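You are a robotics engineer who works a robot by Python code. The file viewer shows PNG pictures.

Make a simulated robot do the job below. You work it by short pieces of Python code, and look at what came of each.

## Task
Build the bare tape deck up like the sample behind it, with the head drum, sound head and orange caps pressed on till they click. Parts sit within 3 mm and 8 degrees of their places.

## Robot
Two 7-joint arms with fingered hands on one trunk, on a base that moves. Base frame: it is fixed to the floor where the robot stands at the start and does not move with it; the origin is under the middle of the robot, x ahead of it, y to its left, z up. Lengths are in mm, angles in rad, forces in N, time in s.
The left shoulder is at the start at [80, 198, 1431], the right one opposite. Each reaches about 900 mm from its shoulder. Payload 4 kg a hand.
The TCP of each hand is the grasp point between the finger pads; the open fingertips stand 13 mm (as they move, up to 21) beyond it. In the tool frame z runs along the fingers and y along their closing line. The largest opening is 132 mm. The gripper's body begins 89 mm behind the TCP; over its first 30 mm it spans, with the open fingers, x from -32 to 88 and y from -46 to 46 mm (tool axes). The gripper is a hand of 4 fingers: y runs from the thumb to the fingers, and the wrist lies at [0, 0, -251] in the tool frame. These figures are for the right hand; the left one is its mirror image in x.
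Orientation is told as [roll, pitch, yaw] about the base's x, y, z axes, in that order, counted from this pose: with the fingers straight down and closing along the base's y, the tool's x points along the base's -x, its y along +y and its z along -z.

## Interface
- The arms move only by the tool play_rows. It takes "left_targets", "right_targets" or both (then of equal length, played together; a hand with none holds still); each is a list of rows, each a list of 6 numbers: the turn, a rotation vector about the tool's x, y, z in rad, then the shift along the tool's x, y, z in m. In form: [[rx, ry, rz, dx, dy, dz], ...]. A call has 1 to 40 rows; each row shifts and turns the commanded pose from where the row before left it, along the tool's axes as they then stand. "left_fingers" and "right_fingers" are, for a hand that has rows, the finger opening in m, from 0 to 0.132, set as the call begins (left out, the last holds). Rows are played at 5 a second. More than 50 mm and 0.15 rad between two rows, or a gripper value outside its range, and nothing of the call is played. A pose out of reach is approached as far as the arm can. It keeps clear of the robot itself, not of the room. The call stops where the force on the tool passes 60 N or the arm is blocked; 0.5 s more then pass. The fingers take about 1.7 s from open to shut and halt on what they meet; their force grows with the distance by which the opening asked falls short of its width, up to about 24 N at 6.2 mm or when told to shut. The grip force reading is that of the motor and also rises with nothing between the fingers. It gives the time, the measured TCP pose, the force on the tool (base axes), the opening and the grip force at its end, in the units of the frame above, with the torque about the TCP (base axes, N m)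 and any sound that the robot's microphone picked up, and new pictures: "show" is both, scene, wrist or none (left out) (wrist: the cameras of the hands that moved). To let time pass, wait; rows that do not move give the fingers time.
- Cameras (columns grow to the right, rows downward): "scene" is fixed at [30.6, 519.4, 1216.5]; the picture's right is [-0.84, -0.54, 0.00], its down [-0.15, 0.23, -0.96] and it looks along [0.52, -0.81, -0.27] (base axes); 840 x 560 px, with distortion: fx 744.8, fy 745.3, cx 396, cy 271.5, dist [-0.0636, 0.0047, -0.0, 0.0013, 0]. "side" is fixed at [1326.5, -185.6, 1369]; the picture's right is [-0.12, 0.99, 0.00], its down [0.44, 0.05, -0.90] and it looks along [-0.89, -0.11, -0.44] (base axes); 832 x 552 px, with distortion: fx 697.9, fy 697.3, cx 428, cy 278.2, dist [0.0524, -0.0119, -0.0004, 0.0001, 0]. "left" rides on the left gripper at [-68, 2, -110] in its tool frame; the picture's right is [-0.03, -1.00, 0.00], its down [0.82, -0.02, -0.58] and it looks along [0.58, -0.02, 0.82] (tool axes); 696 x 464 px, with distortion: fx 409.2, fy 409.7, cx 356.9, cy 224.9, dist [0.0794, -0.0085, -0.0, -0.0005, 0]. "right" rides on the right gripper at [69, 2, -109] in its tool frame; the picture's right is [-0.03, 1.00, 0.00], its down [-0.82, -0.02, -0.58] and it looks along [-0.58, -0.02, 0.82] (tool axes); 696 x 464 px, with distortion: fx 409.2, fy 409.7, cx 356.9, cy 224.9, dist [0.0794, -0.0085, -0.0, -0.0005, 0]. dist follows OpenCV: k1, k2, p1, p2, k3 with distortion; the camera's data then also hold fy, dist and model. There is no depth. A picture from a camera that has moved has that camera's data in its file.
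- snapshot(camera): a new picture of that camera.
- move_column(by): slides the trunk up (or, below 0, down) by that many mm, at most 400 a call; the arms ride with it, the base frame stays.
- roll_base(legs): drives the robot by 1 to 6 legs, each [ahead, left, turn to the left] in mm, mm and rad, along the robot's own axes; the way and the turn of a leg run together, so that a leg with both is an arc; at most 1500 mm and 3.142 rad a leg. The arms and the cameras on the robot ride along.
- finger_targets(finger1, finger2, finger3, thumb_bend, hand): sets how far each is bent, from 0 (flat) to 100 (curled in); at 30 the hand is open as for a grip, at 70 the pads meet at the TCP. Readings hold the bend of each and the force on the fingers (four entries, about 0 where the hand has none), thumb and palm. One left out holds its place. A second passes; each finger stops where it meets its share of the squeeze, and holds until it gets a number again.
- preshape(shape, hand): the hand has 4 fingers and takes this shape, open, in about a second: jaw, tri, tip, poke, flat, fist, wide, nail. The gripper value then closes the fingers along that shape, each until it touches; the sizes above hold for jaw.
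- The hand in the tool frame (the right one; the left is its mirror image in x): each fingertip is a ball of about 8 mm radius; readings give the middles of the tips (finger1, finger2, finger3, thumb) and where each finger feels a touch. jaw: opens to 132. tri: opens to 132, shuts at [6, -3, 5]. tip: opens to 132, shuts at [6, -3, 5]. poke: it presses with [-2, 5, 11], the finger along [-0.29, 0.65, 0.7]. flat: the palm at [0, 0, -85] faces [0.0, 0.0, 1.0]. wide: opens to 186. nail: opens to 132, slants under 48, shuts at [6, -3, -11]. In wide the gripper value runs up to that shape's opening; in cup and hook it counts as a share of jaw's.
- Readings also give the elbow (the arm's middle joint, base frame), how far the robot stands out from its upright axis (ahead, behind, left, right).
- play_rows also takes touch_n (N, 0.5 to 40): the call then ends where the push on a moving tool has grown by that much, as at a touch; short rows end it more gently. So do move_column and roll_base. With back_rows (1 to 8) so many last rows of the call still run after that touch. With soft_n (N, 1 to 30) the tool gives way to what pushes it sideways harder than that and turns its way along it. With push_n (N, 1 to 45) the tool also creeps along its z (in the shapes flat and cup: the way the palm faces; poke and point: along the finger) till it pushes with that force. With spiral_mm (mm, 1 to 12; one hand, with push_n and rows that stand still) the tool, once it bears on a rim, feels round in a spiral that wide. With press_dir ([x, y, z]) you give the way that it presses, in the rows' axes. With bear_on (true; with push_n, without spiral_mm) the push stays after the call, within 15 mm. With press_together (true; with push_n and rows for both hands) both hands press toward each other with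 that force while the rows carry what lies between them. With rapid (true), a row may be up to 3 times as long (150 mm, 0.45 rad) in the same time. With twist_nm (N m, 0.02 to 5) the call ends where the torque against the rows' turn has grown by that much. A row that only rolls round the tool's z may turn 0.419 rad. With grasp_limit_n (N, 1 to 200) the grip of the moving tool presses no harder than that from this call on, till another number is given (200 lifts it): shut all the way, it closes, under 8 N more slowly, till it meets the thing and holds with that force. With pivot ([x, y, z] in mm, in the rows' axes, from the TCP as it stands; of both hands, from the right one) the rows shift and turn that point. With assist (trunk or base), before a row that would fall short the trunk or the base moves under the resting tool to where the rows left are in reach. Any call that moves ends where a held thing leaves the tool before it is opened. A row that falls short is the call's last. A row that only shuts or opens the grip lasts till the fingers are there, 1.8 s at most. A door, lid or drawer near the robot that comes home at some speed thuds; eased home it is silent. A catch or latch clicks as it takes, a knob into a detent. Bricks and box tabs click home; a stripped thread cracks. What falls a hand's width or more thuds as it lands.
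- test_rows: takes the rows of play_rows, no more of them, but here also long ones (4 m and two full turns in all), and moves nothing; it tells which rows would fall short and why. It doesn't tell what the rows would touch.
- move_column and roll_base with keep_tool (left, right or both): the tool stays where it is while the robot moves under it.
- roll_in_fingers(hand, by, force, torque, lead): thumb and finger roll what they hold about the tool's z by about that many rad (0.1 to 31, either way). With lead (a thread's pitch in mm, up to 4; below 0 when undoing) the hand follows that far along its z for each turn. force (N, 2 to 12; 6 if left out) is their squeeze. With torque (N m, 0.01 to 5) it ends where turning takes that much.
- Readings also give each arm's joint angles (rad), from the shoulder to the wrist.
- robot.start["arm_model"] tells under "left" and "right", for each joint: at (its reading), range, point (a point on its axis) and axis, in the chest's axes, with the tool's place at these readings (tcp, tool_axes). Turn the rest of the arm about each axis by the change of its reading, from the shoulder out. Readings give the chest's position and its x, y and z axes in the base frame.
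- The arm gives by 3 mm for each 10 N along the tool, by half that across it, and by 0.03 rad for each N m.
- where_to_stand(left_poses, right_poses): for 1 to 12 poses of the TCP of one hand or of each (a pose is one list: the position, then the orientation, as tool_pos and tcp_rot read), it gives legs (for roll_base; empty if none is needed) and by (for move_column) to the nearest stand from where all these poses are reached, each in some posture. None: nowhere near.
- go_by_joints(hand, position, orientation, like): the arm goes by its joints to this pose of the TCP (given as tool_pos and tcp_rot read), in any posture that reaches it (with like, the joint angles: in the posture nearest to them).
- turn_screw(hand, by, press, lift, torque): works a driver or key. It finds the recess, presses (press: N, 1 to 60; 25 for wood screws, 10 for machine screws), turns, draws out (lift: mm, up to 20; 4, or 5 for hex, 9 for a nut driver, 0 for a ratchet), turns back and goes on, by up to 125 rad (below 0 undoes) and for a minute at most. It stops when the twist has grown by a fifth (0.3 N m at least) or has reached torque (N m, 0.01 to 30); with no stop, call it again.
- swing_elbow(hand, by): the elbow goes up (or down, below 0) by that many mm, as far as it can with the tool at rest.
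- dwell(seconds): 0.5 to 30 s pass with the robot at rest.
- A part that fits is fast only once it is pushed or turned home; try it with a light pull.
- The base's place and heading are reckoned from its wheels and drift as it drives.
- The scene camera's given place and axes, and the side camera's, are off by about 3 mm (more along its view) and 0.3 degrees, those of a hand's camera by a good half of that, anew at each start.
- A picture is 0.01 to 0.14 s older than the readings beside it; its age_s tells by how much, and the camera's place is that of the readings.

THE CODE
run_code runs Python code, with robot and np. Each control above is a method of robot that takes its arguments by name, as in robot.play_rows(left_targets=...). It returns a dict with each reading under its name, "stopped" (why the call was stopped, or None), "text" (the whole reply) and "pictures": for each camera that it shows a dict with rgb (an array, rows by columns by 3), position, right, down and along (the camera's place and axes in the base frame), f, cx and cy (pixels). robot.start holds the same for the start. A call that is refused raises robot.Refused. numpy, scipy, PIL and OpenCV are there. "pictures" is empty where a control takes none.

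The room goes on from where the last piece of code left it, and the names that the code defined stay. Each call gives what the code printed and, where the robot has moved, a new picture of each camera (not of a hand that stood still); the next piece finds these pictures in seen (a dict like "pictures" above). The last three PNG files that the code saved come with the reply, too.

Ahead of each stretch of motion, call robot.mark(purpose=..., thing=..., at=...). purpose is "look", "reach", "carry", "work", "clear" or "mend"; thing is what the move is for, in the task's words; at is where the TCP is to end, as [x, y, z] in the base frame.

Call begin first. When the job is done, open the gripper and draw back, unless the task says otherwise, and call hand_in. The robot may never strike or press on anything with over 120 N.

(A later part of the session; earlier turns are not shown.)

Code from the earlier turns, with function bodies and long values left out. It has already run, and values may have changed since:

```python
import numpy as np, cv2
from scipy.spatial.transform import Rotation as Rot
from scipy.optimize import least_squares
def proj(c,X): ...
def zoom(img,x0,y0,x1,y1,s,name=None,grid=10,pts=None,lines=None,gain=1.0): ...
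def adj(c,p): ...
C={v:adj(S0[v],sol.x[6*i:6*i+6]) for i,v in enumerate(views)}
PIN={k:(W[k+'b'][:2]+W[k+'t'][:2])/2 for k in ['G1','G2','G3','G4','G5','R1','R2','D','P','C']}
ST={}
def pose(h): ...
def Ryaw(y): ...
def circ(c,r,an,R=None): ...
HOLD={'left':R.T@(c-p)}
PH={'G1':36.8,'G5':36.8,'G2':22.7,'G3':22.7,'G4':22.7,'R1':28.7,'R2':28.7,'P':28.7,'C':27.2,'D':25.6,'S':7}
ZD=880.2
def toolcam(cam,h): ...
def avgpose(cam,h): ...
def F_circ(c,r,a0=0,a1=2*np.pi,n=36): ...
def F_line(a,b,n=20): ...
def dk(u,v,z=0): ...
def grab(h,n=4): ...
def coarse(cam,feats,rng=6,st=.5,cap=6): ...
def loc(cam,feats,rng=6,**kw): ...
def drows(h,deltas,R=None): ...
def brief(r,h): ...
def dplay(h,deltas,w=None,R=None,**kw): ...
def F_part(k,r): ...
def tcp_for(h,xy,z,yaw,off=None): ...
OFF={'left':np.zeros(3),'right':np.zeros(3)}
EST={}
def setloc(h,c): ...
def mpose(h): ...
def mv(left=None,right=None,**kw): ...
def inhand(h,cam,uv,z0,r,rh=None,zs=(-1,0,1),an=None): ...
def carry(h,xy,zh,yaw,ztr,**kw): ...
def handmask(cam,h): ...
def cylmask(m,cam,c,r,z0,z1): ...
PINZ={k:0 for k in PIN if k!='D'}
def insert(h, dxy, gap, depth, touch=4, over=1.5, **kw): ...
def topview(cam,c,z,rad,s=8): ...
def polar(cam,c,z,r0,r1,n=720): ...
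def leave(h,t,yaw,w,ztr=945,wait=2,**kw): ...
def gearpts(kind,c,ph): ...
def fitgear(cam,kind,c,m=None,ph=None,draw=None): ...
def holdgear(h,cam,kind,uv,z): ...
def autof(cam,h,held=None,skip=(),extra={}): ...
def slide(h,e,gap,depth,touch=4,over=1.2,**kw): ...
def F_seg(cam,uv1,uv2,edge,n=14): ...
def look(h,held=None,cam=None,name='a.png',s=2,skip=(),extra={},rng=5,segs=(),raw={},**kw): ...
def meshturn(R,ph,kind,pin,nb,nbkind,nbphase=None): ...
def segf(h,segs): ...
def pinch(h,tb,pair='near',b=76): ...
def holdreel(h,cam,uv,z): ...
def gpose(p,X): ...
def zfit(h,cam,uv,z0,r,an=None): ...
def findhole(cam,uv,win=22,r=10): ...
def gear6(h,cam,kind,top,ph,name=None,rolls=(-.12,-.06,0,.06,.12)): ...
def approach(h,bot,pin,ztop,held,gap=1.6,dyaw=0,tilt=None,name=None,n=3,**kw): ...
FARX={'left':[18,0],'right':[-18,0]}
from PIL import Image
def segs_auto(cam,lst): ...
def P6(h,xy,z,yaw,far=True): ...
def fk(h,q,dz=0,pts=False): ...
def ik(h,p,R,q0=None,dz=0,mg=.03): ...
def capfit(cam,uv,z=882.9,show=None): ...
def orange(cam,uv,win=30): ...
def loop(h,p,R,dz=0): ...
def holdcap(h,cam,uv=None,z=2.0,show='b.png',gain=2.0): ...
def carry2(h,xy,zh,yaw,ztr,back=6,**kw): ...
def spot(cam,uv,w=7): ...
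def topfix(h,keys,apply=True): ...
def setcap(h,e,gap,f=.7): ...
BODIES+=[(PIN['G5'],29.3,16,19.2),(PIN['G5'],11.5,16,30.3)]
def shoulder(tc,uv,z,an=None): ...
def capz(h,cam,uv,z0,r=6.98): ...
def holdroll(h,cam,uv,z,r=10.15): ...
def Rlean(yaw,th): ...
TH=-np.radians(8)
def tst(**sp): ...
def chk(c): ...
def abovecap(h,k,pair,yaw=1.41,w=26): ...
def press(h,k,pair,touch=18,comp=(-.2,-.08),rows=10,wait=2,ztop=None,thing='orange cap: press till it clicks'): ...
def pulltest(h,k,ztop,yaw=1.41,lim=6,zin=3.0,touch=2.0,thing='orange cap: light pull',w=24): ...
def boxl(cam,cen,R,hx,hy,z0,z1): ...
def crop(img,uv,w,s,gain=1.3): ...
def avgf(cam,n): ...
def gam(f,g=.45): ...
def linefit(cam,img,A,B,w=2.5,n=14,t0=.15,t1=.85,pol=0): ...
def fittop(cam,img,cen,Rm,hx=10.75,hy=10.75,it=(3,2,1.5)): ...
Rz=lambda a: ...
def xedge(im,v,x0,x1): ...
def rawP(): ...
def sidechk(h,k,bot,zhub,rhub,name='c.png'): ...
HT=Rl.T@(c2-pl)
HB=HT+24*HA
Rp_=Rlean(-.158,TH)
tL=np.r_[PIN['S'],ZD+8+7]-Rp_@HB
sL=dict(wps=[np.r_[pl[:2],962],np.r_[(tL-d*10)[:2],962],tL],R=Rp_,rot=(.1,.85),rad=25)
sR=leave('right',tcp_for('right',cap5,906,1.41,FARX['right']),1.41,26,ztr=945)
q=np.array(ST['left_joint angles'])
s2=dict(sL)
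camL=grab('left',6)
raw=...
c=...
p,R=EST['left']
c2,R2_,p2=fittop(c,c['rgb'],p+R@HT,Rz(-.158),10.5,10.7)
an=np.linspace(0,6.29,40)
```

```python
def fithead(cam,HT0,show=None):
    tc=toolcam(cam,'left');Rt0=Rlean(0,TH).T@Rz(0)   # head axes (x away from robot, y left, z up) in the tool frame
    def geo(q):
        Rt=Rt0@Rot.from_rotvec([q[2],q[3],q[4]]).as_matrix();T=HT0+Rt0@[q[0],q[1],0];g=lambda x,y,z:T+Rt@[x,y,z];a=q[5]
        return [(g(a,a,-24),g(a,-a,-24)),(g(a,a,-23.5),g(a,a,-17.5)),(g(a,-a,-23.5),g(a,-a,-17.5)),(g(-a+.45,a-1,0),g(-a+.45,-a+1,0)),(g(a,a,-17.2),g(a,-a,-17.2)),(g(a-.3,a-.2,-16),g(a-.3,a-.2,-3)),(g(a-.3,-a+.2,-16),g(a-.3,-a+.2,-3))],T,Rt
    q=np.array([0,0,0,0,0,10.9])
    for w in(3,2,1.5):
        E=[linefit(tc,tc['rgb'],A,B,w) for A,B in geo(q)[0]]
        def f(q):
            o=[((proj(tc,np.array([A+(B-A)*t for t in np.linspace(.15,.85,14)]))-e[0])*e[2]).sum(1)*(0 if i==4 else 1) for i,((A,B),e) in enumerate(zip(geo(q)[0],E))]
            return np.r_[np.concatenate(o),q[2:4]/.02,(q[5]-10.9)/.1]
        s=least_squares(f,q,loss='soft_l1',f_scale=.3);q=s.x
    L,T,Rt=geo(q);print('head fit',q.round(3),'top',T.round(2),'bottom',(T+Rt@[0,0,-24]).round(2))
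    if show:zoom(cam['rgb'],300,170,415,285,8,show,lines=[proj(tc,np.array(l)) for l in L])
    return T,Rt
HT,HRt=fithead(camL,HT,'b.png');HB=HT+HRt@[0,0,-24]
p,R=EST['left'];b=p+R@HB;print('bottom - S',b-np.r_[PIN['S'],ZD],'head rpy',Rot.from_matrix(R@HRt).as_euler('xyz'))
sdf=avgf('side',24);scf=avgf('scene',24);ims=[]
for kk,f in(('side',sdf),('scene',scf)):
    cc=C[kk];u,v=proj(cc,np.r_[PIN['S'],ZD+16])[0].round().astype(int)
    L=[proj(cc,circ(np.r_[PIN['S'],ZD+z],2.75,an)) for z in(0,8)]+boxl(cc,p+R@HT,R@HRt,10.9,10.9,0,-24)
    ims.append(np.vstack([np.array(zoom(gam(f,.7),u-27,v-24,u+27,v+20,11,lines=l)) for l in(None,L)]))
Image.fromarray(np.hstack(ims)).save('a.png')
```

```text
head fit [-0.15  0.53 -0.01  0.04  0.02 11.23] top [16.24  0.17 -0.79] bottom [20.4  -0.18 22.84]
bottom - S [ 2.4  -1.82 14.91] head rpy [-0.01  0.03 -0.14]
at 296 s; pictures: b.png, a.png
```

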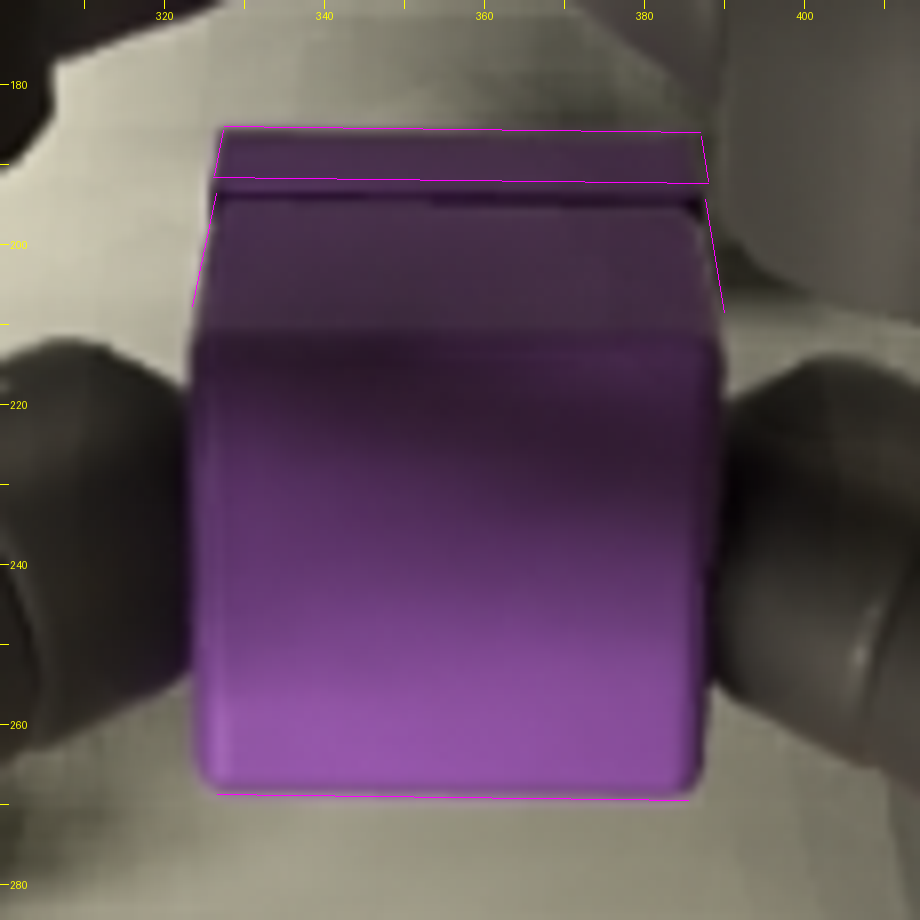

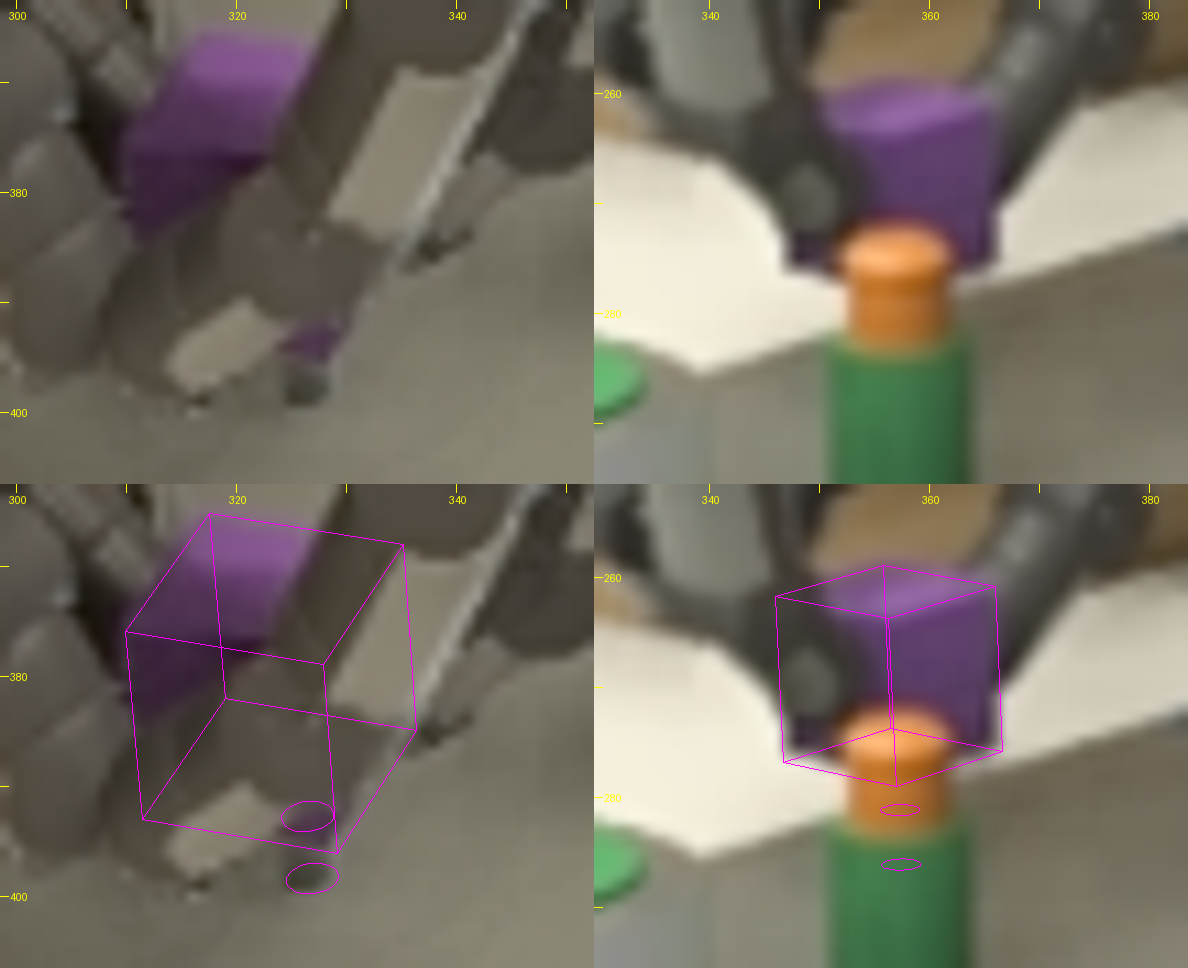

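```python
HB=np.array([19.8,0,22.9])
camR=grab('right');pr,Rr=pose('right')
m,b=capz('right',camR,(353,204),pr[2]-.65-(882.9-1.3))
print((pr+Rr@m).round(1),(pr+Rr@b).round(1))
p,R=EST['left'];bb=p+R@HB;print(bb-np.r_[PIN['S'],ZD])
```

```text
shoulder at assumed z [-20.71  -0.27  29.55   7.13  68.  ]  by radius [-18.77  -0.18  26.58   6.98  68.  ]
[ 549.9 -649.9  882.2] [ 549.5 -651.8  885.2]
[ 3.02 -1.74 14.94]
at 296 s; pictures: none, as the robot has not moved
```

```python
EST.pop('right',None)
t=np.r_[549.8,-650.3,886.2]-Ryaw(1.41)@[-17.6,.1,0];tm=t+OFF['right'];pr=mpose('right')[0]
p,R=EST['left'];tl_=p+[-3.15,1.75,-4.5]
robot.mark(purpose='carry',thing='sound head in line with its pin (right hand: fingers around the next cap)',at=(tl_-OFF['left']).tolist())
r=mv(right=dict(wps=[np.r_[tm[:2],pr[2]-9],tm],yaw=1.41,n=6,rad=6),left=dict(wps=[tl_],R=Rlean(-.158,TH),n=4,wait=2),touch_n=4)
camR=grab('right');m,b=capz('right',camR,(352,244),3.5);pr,Rr=pose('right');print((pr+Rr@m).round(1),(pr+Rr@b).round(1))
camL=grab('left',6)
def segsL(cam):
    c0=adj(cam,np.r_[OFF['left'],0,0,0]);P_=lambda u,v:tuple(proj(c0,dk(u,v))[0])
    return [(P_(104.9,8),P_(104.9,-25),'F'),(P_(104.9,-121),P_(104.9,-146),'F'),(P_(102,-149.8),P_(92,-149.8),'R'),(P_(-55,-149.8),P_(-75,-149.8),'R')]
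print(segsL(camL))
```

```text
left t 297.6 stopped: None tool_pos=[694.5, -387.8, 915.7] contact_force=[-0.1, 0.0, 0.1] ft_torque=[0.01, 0.02, 0.02] width=3.4 grasp_force=8.9 finger forces=[0.1, 7.8, 7.8, 0.1, 0.1, 0.0]
  >> left_touch [None, [18.7, 11.2, 4.7], [17.7, -10.9, 5.5], None]
   tips [[-18.2, 5.8, 5.3], [17.9, 17.0, 3.7], [18.1, -15.8, 4.6], [-17.0, -5.5, 5.2]] read+off-aim [ 2.25  0.75 -0.9 ] j [-0.4   0.78  0.27  0.53  2.53  1.75 -1.58]
right t 297.6 stopped: None tool_pos=[549.0, -668.9, 886.1] contact_force=[-0.5, 1.7, 1.8] ft_torque=[0.03, 0.06, -0.05] width=27.1 grasp_force=0.2 finger forces=[0.0, 1.6, 0.6, 0.0, 0.0, 0.0]
  >> right_touch [None, [-19.1, 20.7, 13.7], [-18.5, -20.5, 13.8], None]
   tips [[18.4, 21.1, 4.5], [-18.3, 21.5, 5.5], [-18.5, -20.5, 5.0], [17.9, -20.4, 5.1]] read+off-aim [ 1.92 -1.21 -0.1 ] j [ 0.27  0.48  0.32  0.92  2.41  2.12 -1.11]
shoulder at assumed z [-16.88   1.03   4.8    7.03  70.  ]  by radius [-16.31   1.05   4.06   6.98  70.  ]
[ 550.7 -652.1  882.5] [ 550.6 -652.6  883.3]
[((np.float64(144.29647844276684), np.float64(137.00238301420933)), (np.float64(235.61448667547944), np.float64(140.34023326659684)), 'F'), ((np.float64(489.7123922070809), np.float64(146.60809340479102)), (np.float64(556.879544607847), np.float64(147.51649744109073)), 'F'), ((np.float64(565.0963822847368), np.float64(155.13156144233648)), (np.float64(558.1109775949394), np.float64(179.94817149844505)), 'R'), ((np.float64(493.2523214872197), np.float64(430.8095185676972)), (np.float64(487.5448695317135), np.float64(454.861213876315)), 'R')]
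at 298 s; pictures: scene, right, left, side
```

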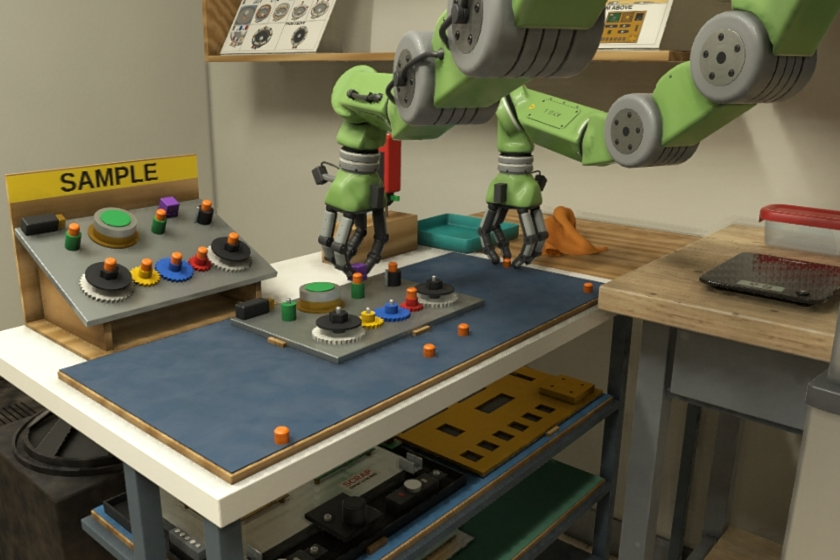

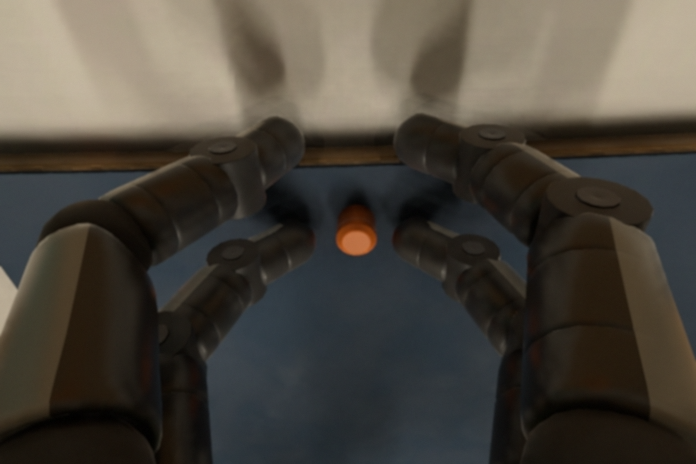

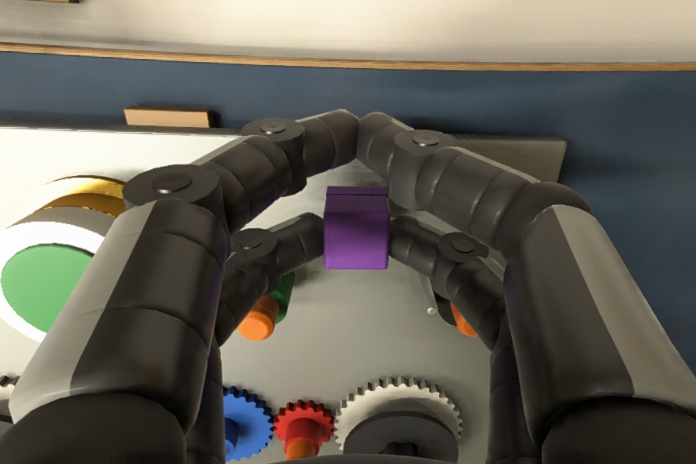

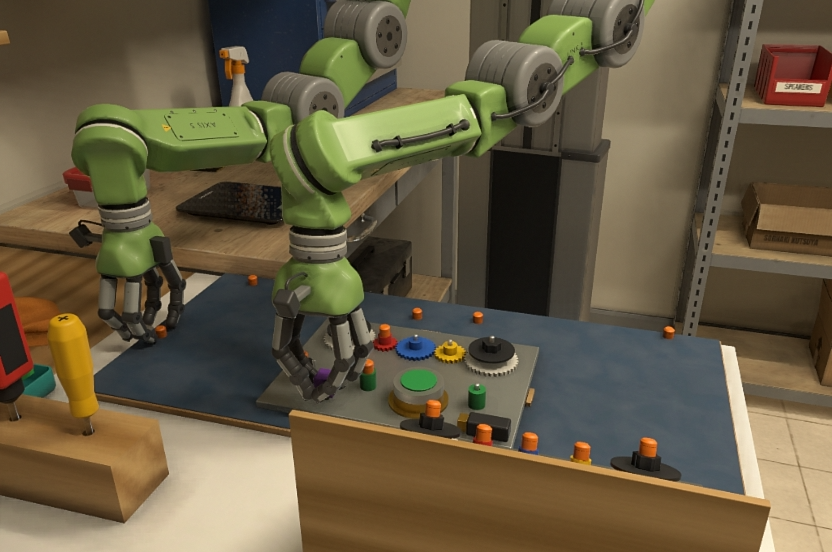

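```python
def lookL(cam,name='a.png'):
    c0=adj(cam,np.r_[OFF['left'],0,0,0]);P_=lambda u,v:tuple(proj(c0,dk(u,v))[0])
    segs=[(P_(104.9,55),P_(104.9,16),'F'),(P_(104.9,8),P_(104.9,-22),'F'),(P_(104.9,-112),P_(104.9,-146),'F'),(P_(102,-149.8),P_(92,-149.8),'R'),(P_(-52,-149.8),P_(-75,-149.8),'R')]
    raw={'capR2':F_circ(np.r_[PIN['R2'],ZD+33.7],6.95,2.98-1.2,2.98+1.2,12),'disc':F_circ(np.r_[PIN['D'],ZD+29.5],21.1,-.16-.3,-.16+1.6,14)}
    return look('left',held=[(16,0,25)],cam=cam,name=name,segs=segs,raw=raw,rng=3)
c=lookL(camL);topfix('left',['C'],apply=False)
p,R=EST['left'];print('bottom-S',p+R@HB-np.r_[PIN['S'],ZD])
an=np.linspace(0,6.29,40)
zoom(camL['rgb'],230,270,490,350,5,'b.png',lines=[proj(c,circ(np.r_[PIN[k],ZD+z],r_,an)) for k,z,r_ in(('C',26,2),('R2',35,4.9),('R2',33.7,6.95),('P',32.5,6.95),('R2',22.3,10.1))])
```

```text
coarse [-2.5  0.   0. ]
locate [-2.46 -0.39 -0.44] [-0.94  1.13 -4.53] {'C': '10/11', 'eF': '6/7', 's0F': '10/14', 's1F': '10/14', 's2F': '13/14', 's3R': '14/14', 's4R': '0/14', 'capR2': '5/12', 'disc': '2/14'}
left TCP in map [ 691.17 -388.43  914.2 ] rpy mrad [  -1. -139. -162.] map-read [-3.33 -0.63 -1.5 ]
tops {'C': [-0.46, 1.66]}
bottom-S [-0.76  0.7   8.58]
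at 298 s; pictures: a.png, b.png
```

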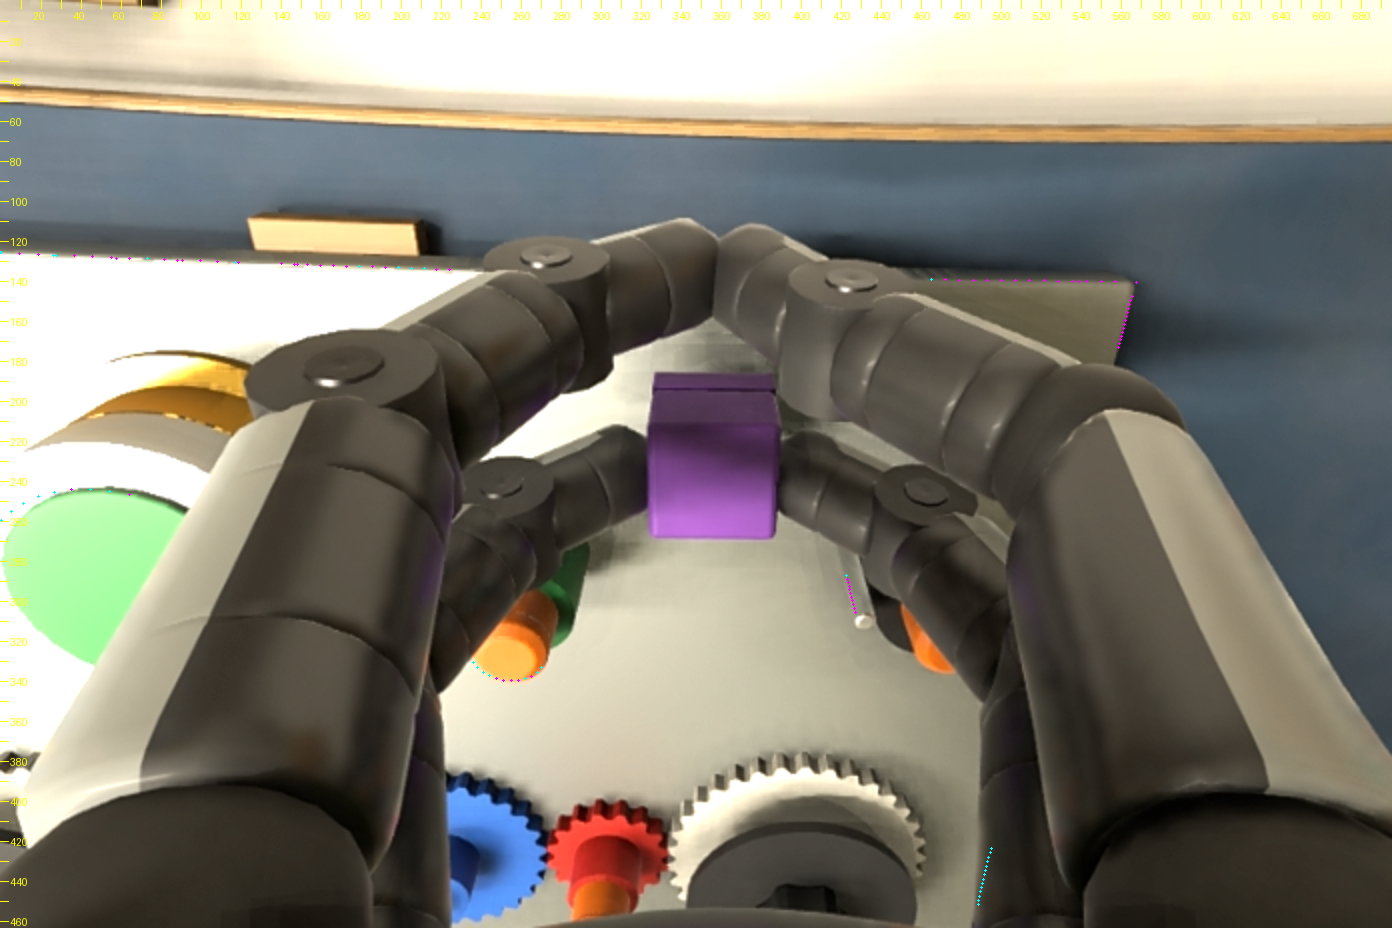

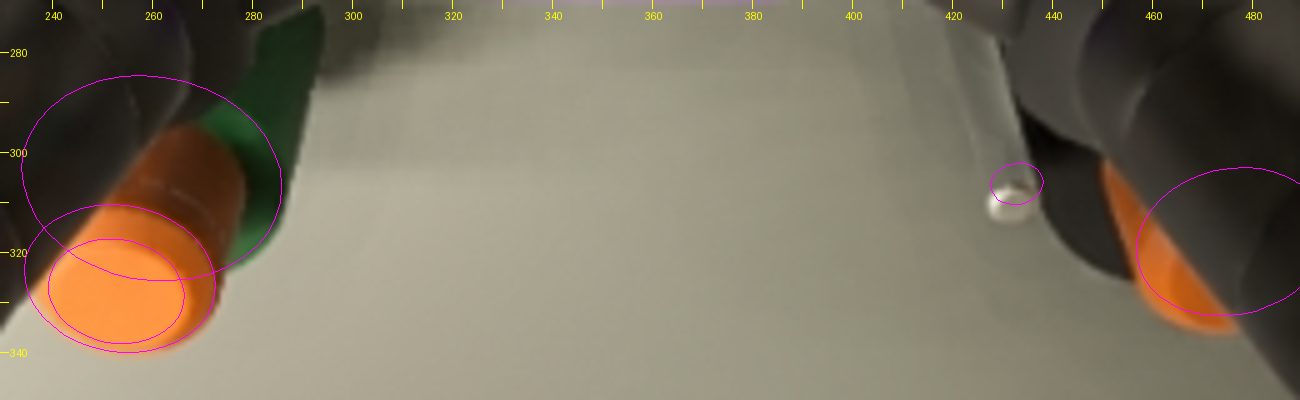

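```python
robot.mark(purpose='carry',thing='sound head onto its pin',at=(pose('left')[0]+[0,0,-7]).tolist())
z0=pose('left')[0][2]
r=dplay('left',[[.35,-.4,-.2]]+[[0,0,-1.6]]*6,R=mpose('left')[1],touch_n=3.5);EST.pop('left',None);print('down',z0-pose('left')[0][2],ST['right_contact_force'])
camL=grab('left',6);fithead(camL,HT,'b.png');c=lookL(camL,None);p,R=EST['left'];print('bottom-S',p+R@HB-np.r_[PIN['S'],ZD])
```

```text
t 299.6 stopped: stopped in row 7 (left hand): the force on the tool changed by as much as was asked; the commanded pose now lies on the row's line, as far along as the tool got tool_pos=[693.2, -388.7, 907.9] contact_force=[-0.7, -0.6, 0.9] ft_torque=[-0.01, -0.01, 0.04] width=4.0 grasp_force=8.9 finger forces=[0.0, 8.2, 8.2, 0.0, 0.0, 0.0]
  >> left_touch [None, [17.1, 10.6, 4.2], [17.8, -11.7, 3.6], None]
  >> stopped in row 7 (left hand) the force on the tool changed by as much as was asked; the commanded pose now lies on the row's line, as far along as the tool got
down 7.800000000000068 [0.2, 0.2, 1.3]
head fit [-0.1   0.08 -0.02  0.07 -0.01 11.24] top [16.33  0.25 -0.8 ] bottom [21.38 -0.16 22.66]
coarse [ 0.  -0.5  0. ]
locate [ 0.71 -0.01  1.19] [-1.87  1.28 -5.55] {'C': '17/20', 'eF': '6/7', 's0F': '9/14', 's1F': '12/14', 's2F': '14/14', 's3R': '14/14', 's4R': '2/14', 'capR2': '3/12', 'disc': '2/14'}
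left TCP in map [ 690.67 -389.53  906.97] rpy mrad [  -2. -138. -162.] map-read [-2.53 -0.83 -0.93]
bottom-S [-1.29 -0.43  1.36]
at 300 s; pictures: scene, left, side, b.png
```

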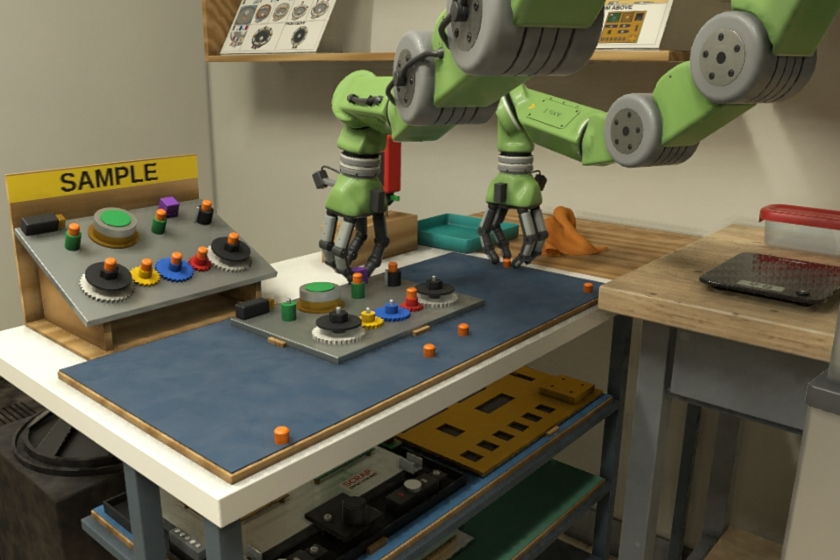

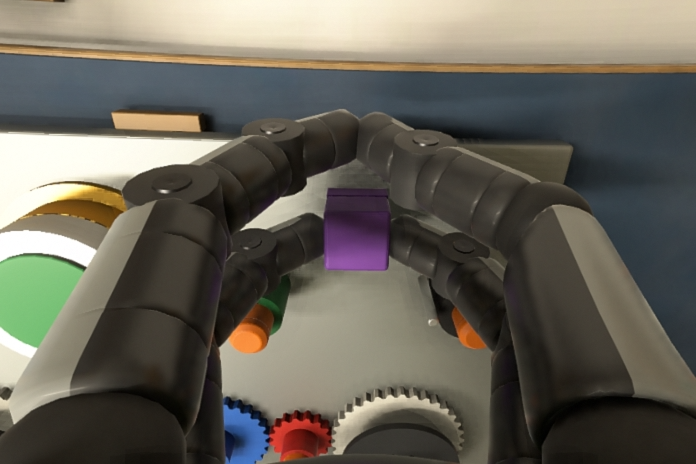

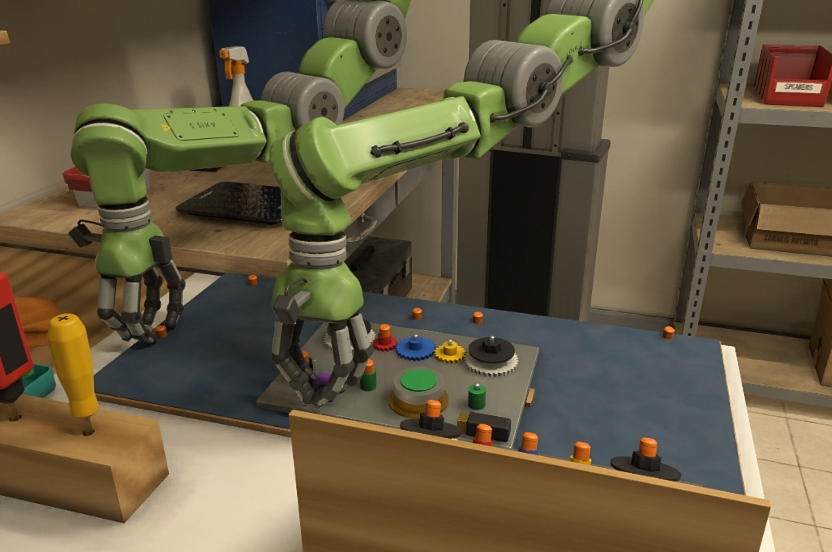

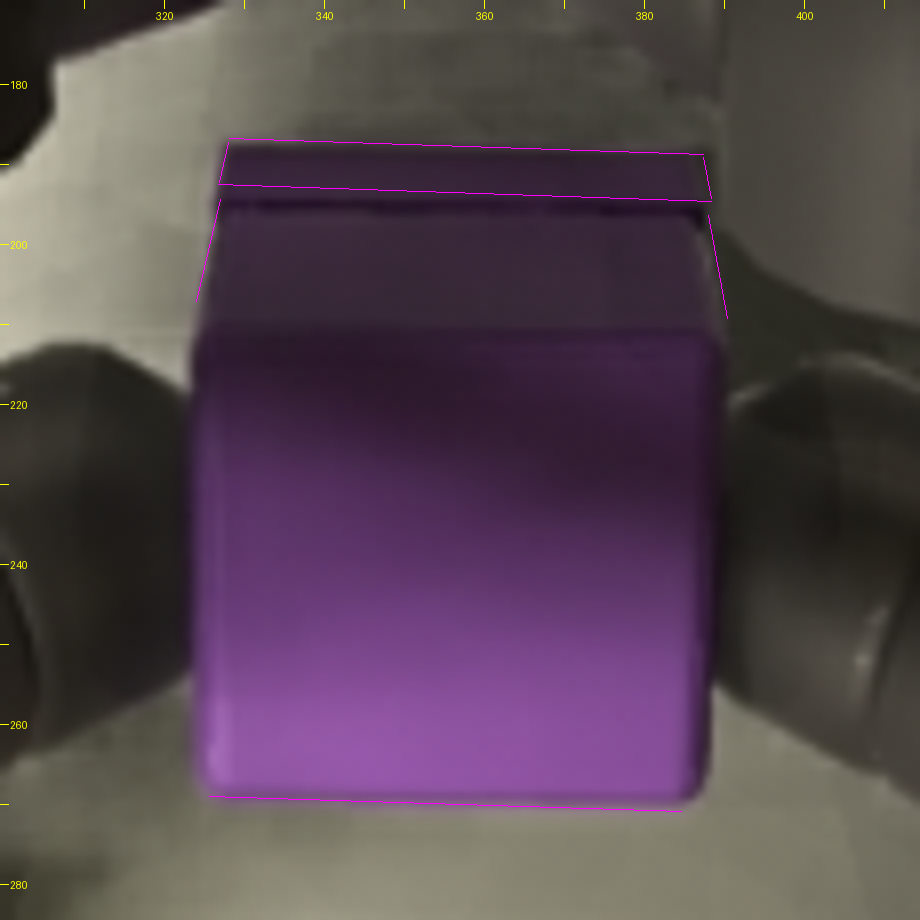

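```python
robot.mark(purpose='work',thing='sound head: press till it clicks',at=(pose('left')[0]+[0,0,-2]).tolist())
z0=pose('left')[0][2];comp=np.array([-.22,.06])
r=dplay('left',[[0,0,0]]*3+[[*comp,-1.5]]*10,w=0,R=mpose('left')[1],touch_n=20,grasp_limit_n=18);EST.pop('left',None)
print('down',z0-pose('left')[0][2],ST['left_fingertips'],ST['right_contact_force'])
camL=grab('left',6);fithead(camL,HT,'b.png');c=lookL(camL,None);p,R=EST['left'];print('bottom-S',p+R@HB-np.r_[PIN['S'],ZD])
```

```text
t 302.5 stopped: None tool_pos=[693.0, -389.0, 900.4] contact_force=[1.0, 0.0, 12.9] ft_torque=[0.03, 0.22, -0.01] width=4.5 grasp_force=18.4 finger forces=[0.0, 18.2, 17.3, 0.0, 0.0, 0.0]
  >> left_touch [None, [17.8, 11.8, 3.2], [18.0, -9.8, 2.4], None]
  >> heard snap
down 7.5 [[-17.9, 5.4, 4.5], [18.1, 14.0, 3.4], [17.6, -15.1, 3.0], [-18.7, -2.2, 4.4]] [-0.5, -0.2, 0.0]
head fit [ 1.75  0.5   0.04 -0.01 -0.03 10.94] top [14.51  0.67 -0.55] bottom [17.71  1.59 23.22]
coarse [-1.  0.  0.]
locate [-0.23  0.15  0.77] [-0.85  3.86 -5.19] {'C': '15/30', 'eF': '5/6', 's0F': '9/14', 's1F': '12/14', 's2F': '14/14', 's3R': '14/14', 's4R': '4/14', 'capR2': '7/12', 'disc': '1/14'}
left TCP in map [ 689.96 -389.69  899.3 ] rpy mrad [  -5. -138. -161.] map-read [-3.04 -0.69 -1.1 ]
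bottom-S [-2.02 -0.66 -6.3 ]
at 303 s; pictures: scene, left, side, b.png
```

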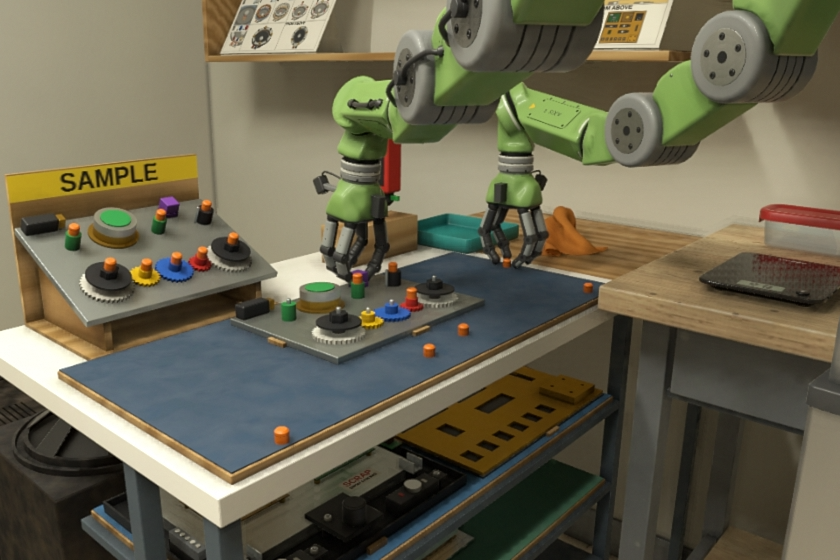

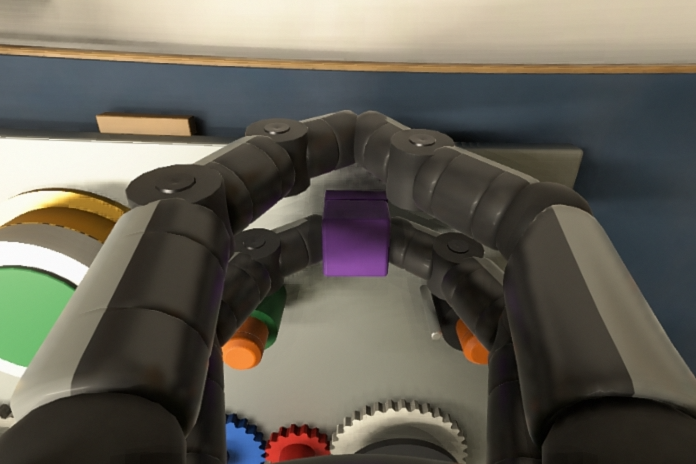

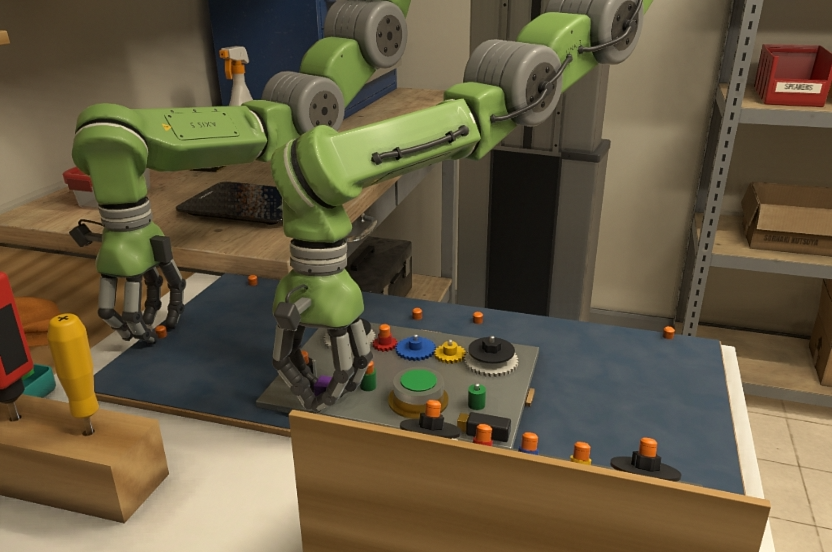

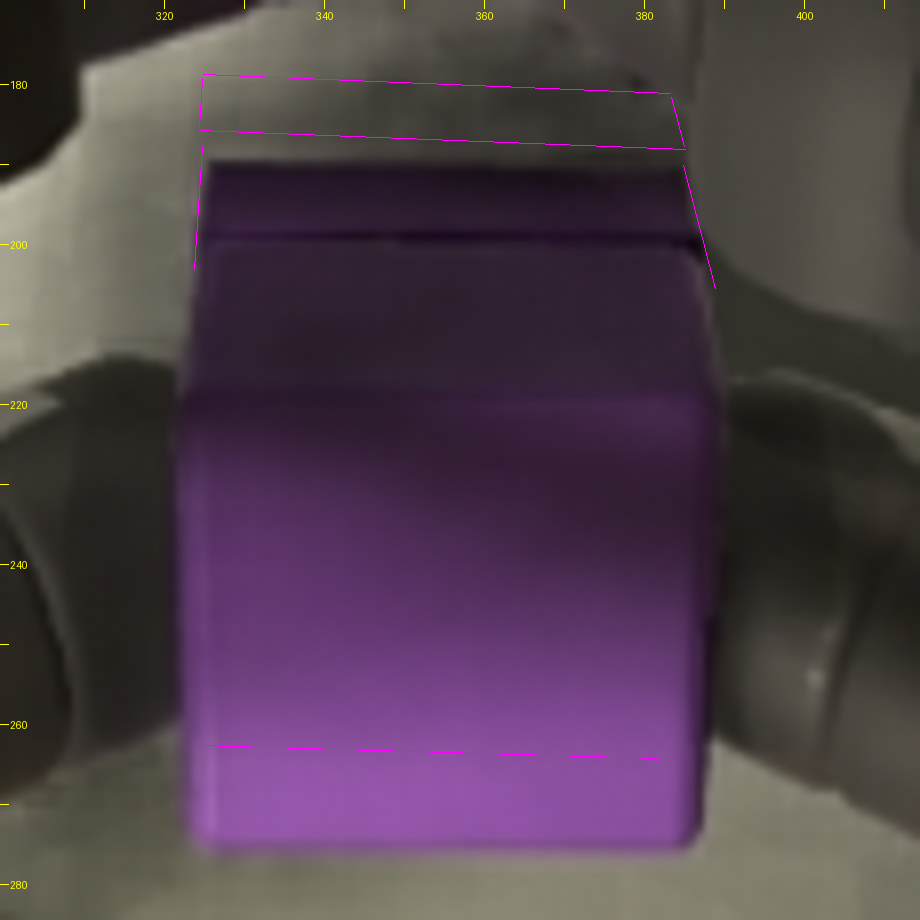

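```python
robot.mark(purpose='work',thing='sound head: light pull',at=(pose('left')[0]+[0,0,3]).tolist())
z0=pose('left')[0][2];Rm=mpose('left')[1]
r=dplay('left',[[*(-comp*1.6),2.4]]*3+[[0,0,0]]*2,R=Rm,touch_n=15);print('rose',pose('left')[0][2]-z0)
f0=ST.get('left_mean force',ST['left_contact_force'])[2];print(f0)
if not r['stopped'] and f0>-2:
    r=dplay('left',[[0,0,.7]]*12,R=Rm,touch_n=max(2.5,f0+2.5));print('rose',pose('left')[0][2]-z0)
EST.pop('left',None)
camL=grab('left',6);c=lookL(camL,None)
zoom(camL['rgb'],290,160,430,290,7,'b.png',lines=boxl(c,np.r_[PIN['S'],ZD+24],Rz(-.158),11,11,0,-24))
```

```text
t 303.7 stopped: None tool_pos=[694.8, -389.0, 901.6] contact_force=[-1.3, 1.1, 3.6] ft_torque=[0.02, 0.06, -0.03] width=4.4 grasp_force=18.7 finger forces=[0.0, 16.7, 15.8, 0.1, 0.0, 0.0]
  >> left_mean force [-1.17, 1.08, 3.09]
  >> left_touch [None, [17.8, 12.4, 3.1], [17.7, -10.0, 3.4], None]
rose 1.2000000000000455
3.09
t 306.0 stopped: stopped in row 9 (left hand): the force on the tool changed by as much as was asked; the commanded pose now lies on the row's line, as far along as the tool got tool_pos=[693.3, -388.7, 903.2] contact_force=[-2.3, 2.1, -1.2] ft_torque=[0.02, 0.0, -0.07] width=4.2 grasp_force=17.8 finger forces=[0.0, 15.2, 14.4, 0.0, 0.1, 0.0]
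  >> left_touch [None, [18.2, 10.9, 4.3], [17.4, -11.0, 3.1], None]
  >> stopped in row 9 (left hand) the force on the tool changed by as much as was asked; the commanded pose now lies on the row's line, as far along as the tool got
rose 2.800000000000068
coarse [-0.5  0.   0. ]
locate [-0.32 -0.08  0.57] [-1.05 -0.93 -5.2 ] {'C': '13/21', 'eF': '5/6', 's0F': '9/14', 's1F': '12/14', 's2F': '14/14', 's3R': '14/14', 's4R': '4/14', 'capR2': '8/12', 'disc': '2/14'}
left TCP in map [ 690.39 -389.67  901.36] rpy mrad [  -2. -137. -163.] map-read [-2.91 -0.97 -1.84]
at 306 s; pictures: scene, side, b.png
```

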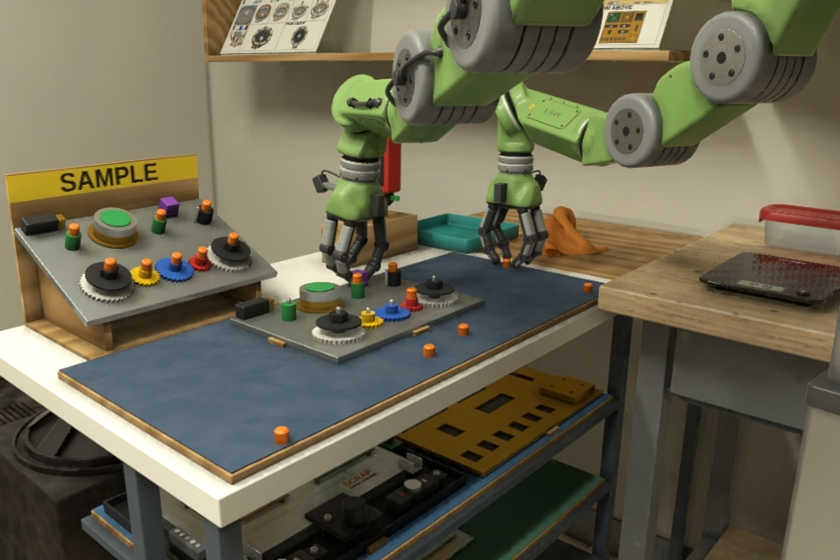

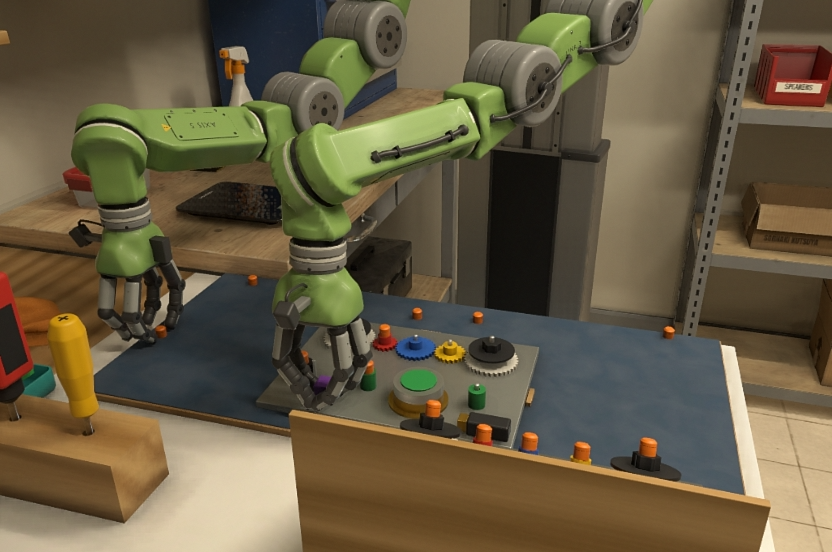

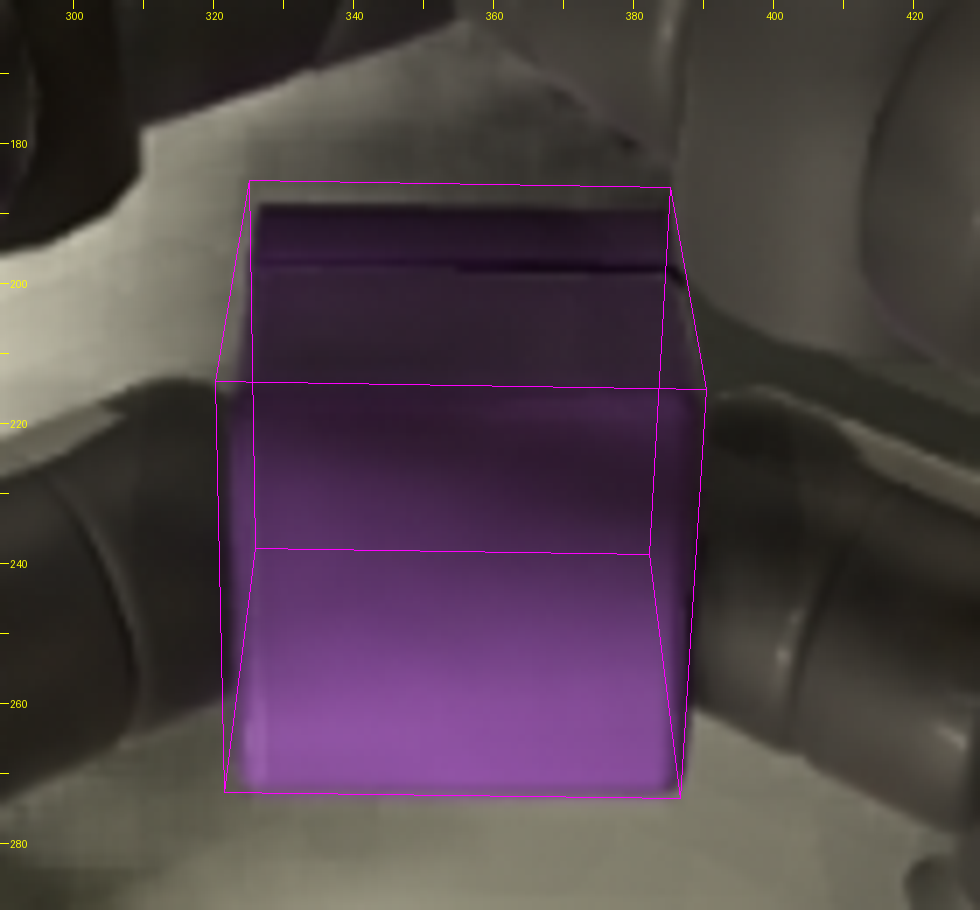

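```python
PINZ.pop('S',None);BODIES.append((PIN['S'],15.5,0,24))
print(ST['right_tool_pos'],ST['right_contact_force'],ST['right_finger forces'],ST.get('right_touch'))
camR=grab('right');m,b=capz('right',camR,(355,240),3.5)
zoom(camR['rgb'],270,170,440,280,6,'a.png',gain=2.)
```

```text
[547.8, -669.4, 886.2] [-0.7, 0.7, 1.3] [0.1, 0.7, 0.1, 0.0, 0.0, 0.0] [None, [-19.0, 20.0, 14.2], None, None]
shoulder at assumed z [-17.07   1.24   4.8    7.01  72.  ]  by radius [-16.65   1.25   4.25   6.98  72.  ]
at 306 s; pictures: a.png
```

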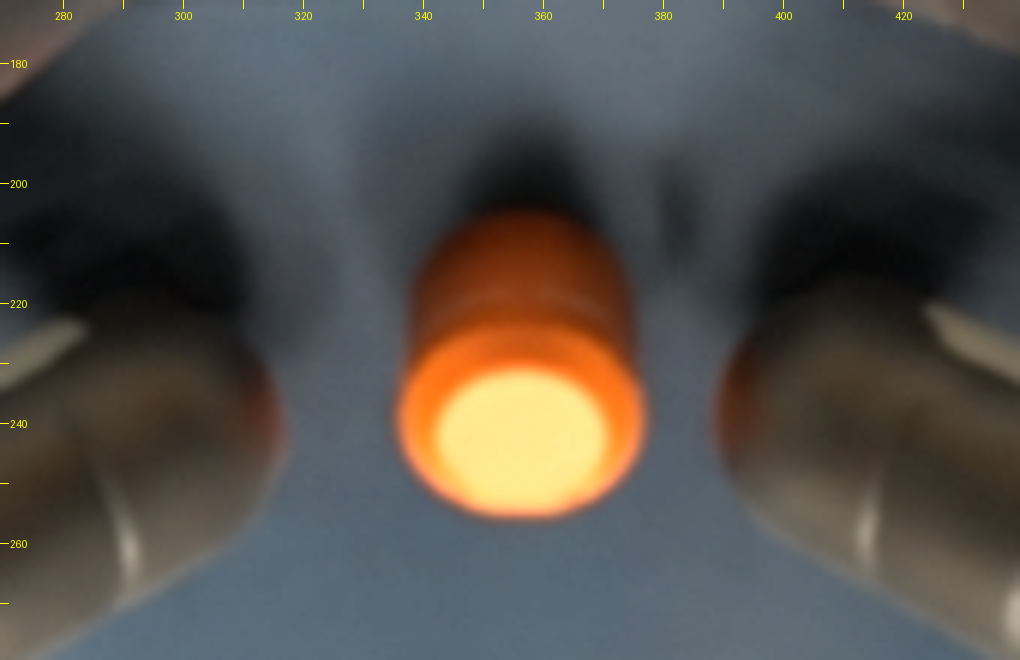

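```python
cap2=np.array([453.9,-223.6]);EST.pop('right',None)
tL=tcp_for('left',cap2,906,1.41,FARX['left'])
p,R=mpose('left');d=tL-p;d[2]=0;d/=np.linalg.norm(d)
sL=dict(wps=[np.r_[p[:2],962],np.r_[(tL-d*45)[:2],955],tL],yaw=1.41,w=34,wait=2,rot=(.15,.9),n=15)
sR=dict(wps=[mpose('right')[0]+[0,0,2.5]],yaw=1.41,n=2)
if tst(left=sL,right=sR):
    robot.mark(purpose='reach',thing='orange cap (left hand lets go of the sound head)',at=(tL-OFF['left']).tolist())
    mv(left=sL,right=sR)
    camR=grab('right');pr,Rr=pose('right');m,b=capz('right',camR,(355,236),pr[2]-882.9);print((pr+Rr@m).round(1),(pr+Rr@b).round(1))
    camL=grab('left');pl,Rl=pose('left');m,b=capz('left',camL,(358,210),pl[2]-882.9);print((pl+Rl@m).round(1),(pl+Rl@b).round(1))
```

```text
22 every row is in reach
left t 311.5 stopped: None tool_pos=[458.7, -205.3, 907.9] contact_force=[0.1, 0.0, 0.4] ft_torque=[0.02, 0.03, 0.01] width=33.3 grasp_force=0.1 finger forces=[0.1, 0.0, 0.0, 0.0, 0.0, 0.0]
   tips [[-17.5, 24.8, 5.2], [18.7, 26.3, 5.0], [18.6, -25.7, 4.5], [-18.6, -25.1, 5.5]] read+off-aim [-0.99 -0.44  0.06] j [-0.37 -0.47  0.88  1.52  2.15  2.51 -0.5 ]
right t 311.5 stopped: None tool_pos=[548.9, -667.9, 889.5] contact_force=[0.1, -0.4, -0.4] ft_torque=[-0.01, 0.03, -0.02] width=26.2 grasp_force=0.0 finger forces=[0.0, 0.1, 0.0, 0.0, 0.0, 0.0]
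   tips [[18.4, 21.1, 4.5], [-18.1, 21.0, 4.8], [-18.0, -20.9, 5.0], [17.9, -20.4, 5.1]] read+off-aim [1.1 1.5 0.8] j [ 0.27  0.49  0.29  0.94  2.41  2.12 -1.11]
shoulder at assumed z [-16.16   1.2    7.9    7.    70.  ]  by radius [-15.96   1.2    7.63   6.98  70.  ]
[ 550.4 -651.8  882.8] [ 550.3 -652.   883.1]
shoulder at assumed z [12.6  -1.15 26.3   7.32 23.  ]  by radius [ 8.82 -0.99 19.9   6.98 23.  ]
[ 457.8 -217.9  882.9] [ 458.3 -214.2  889.3]
at 312 s; pictures: scene, right, left, side
```

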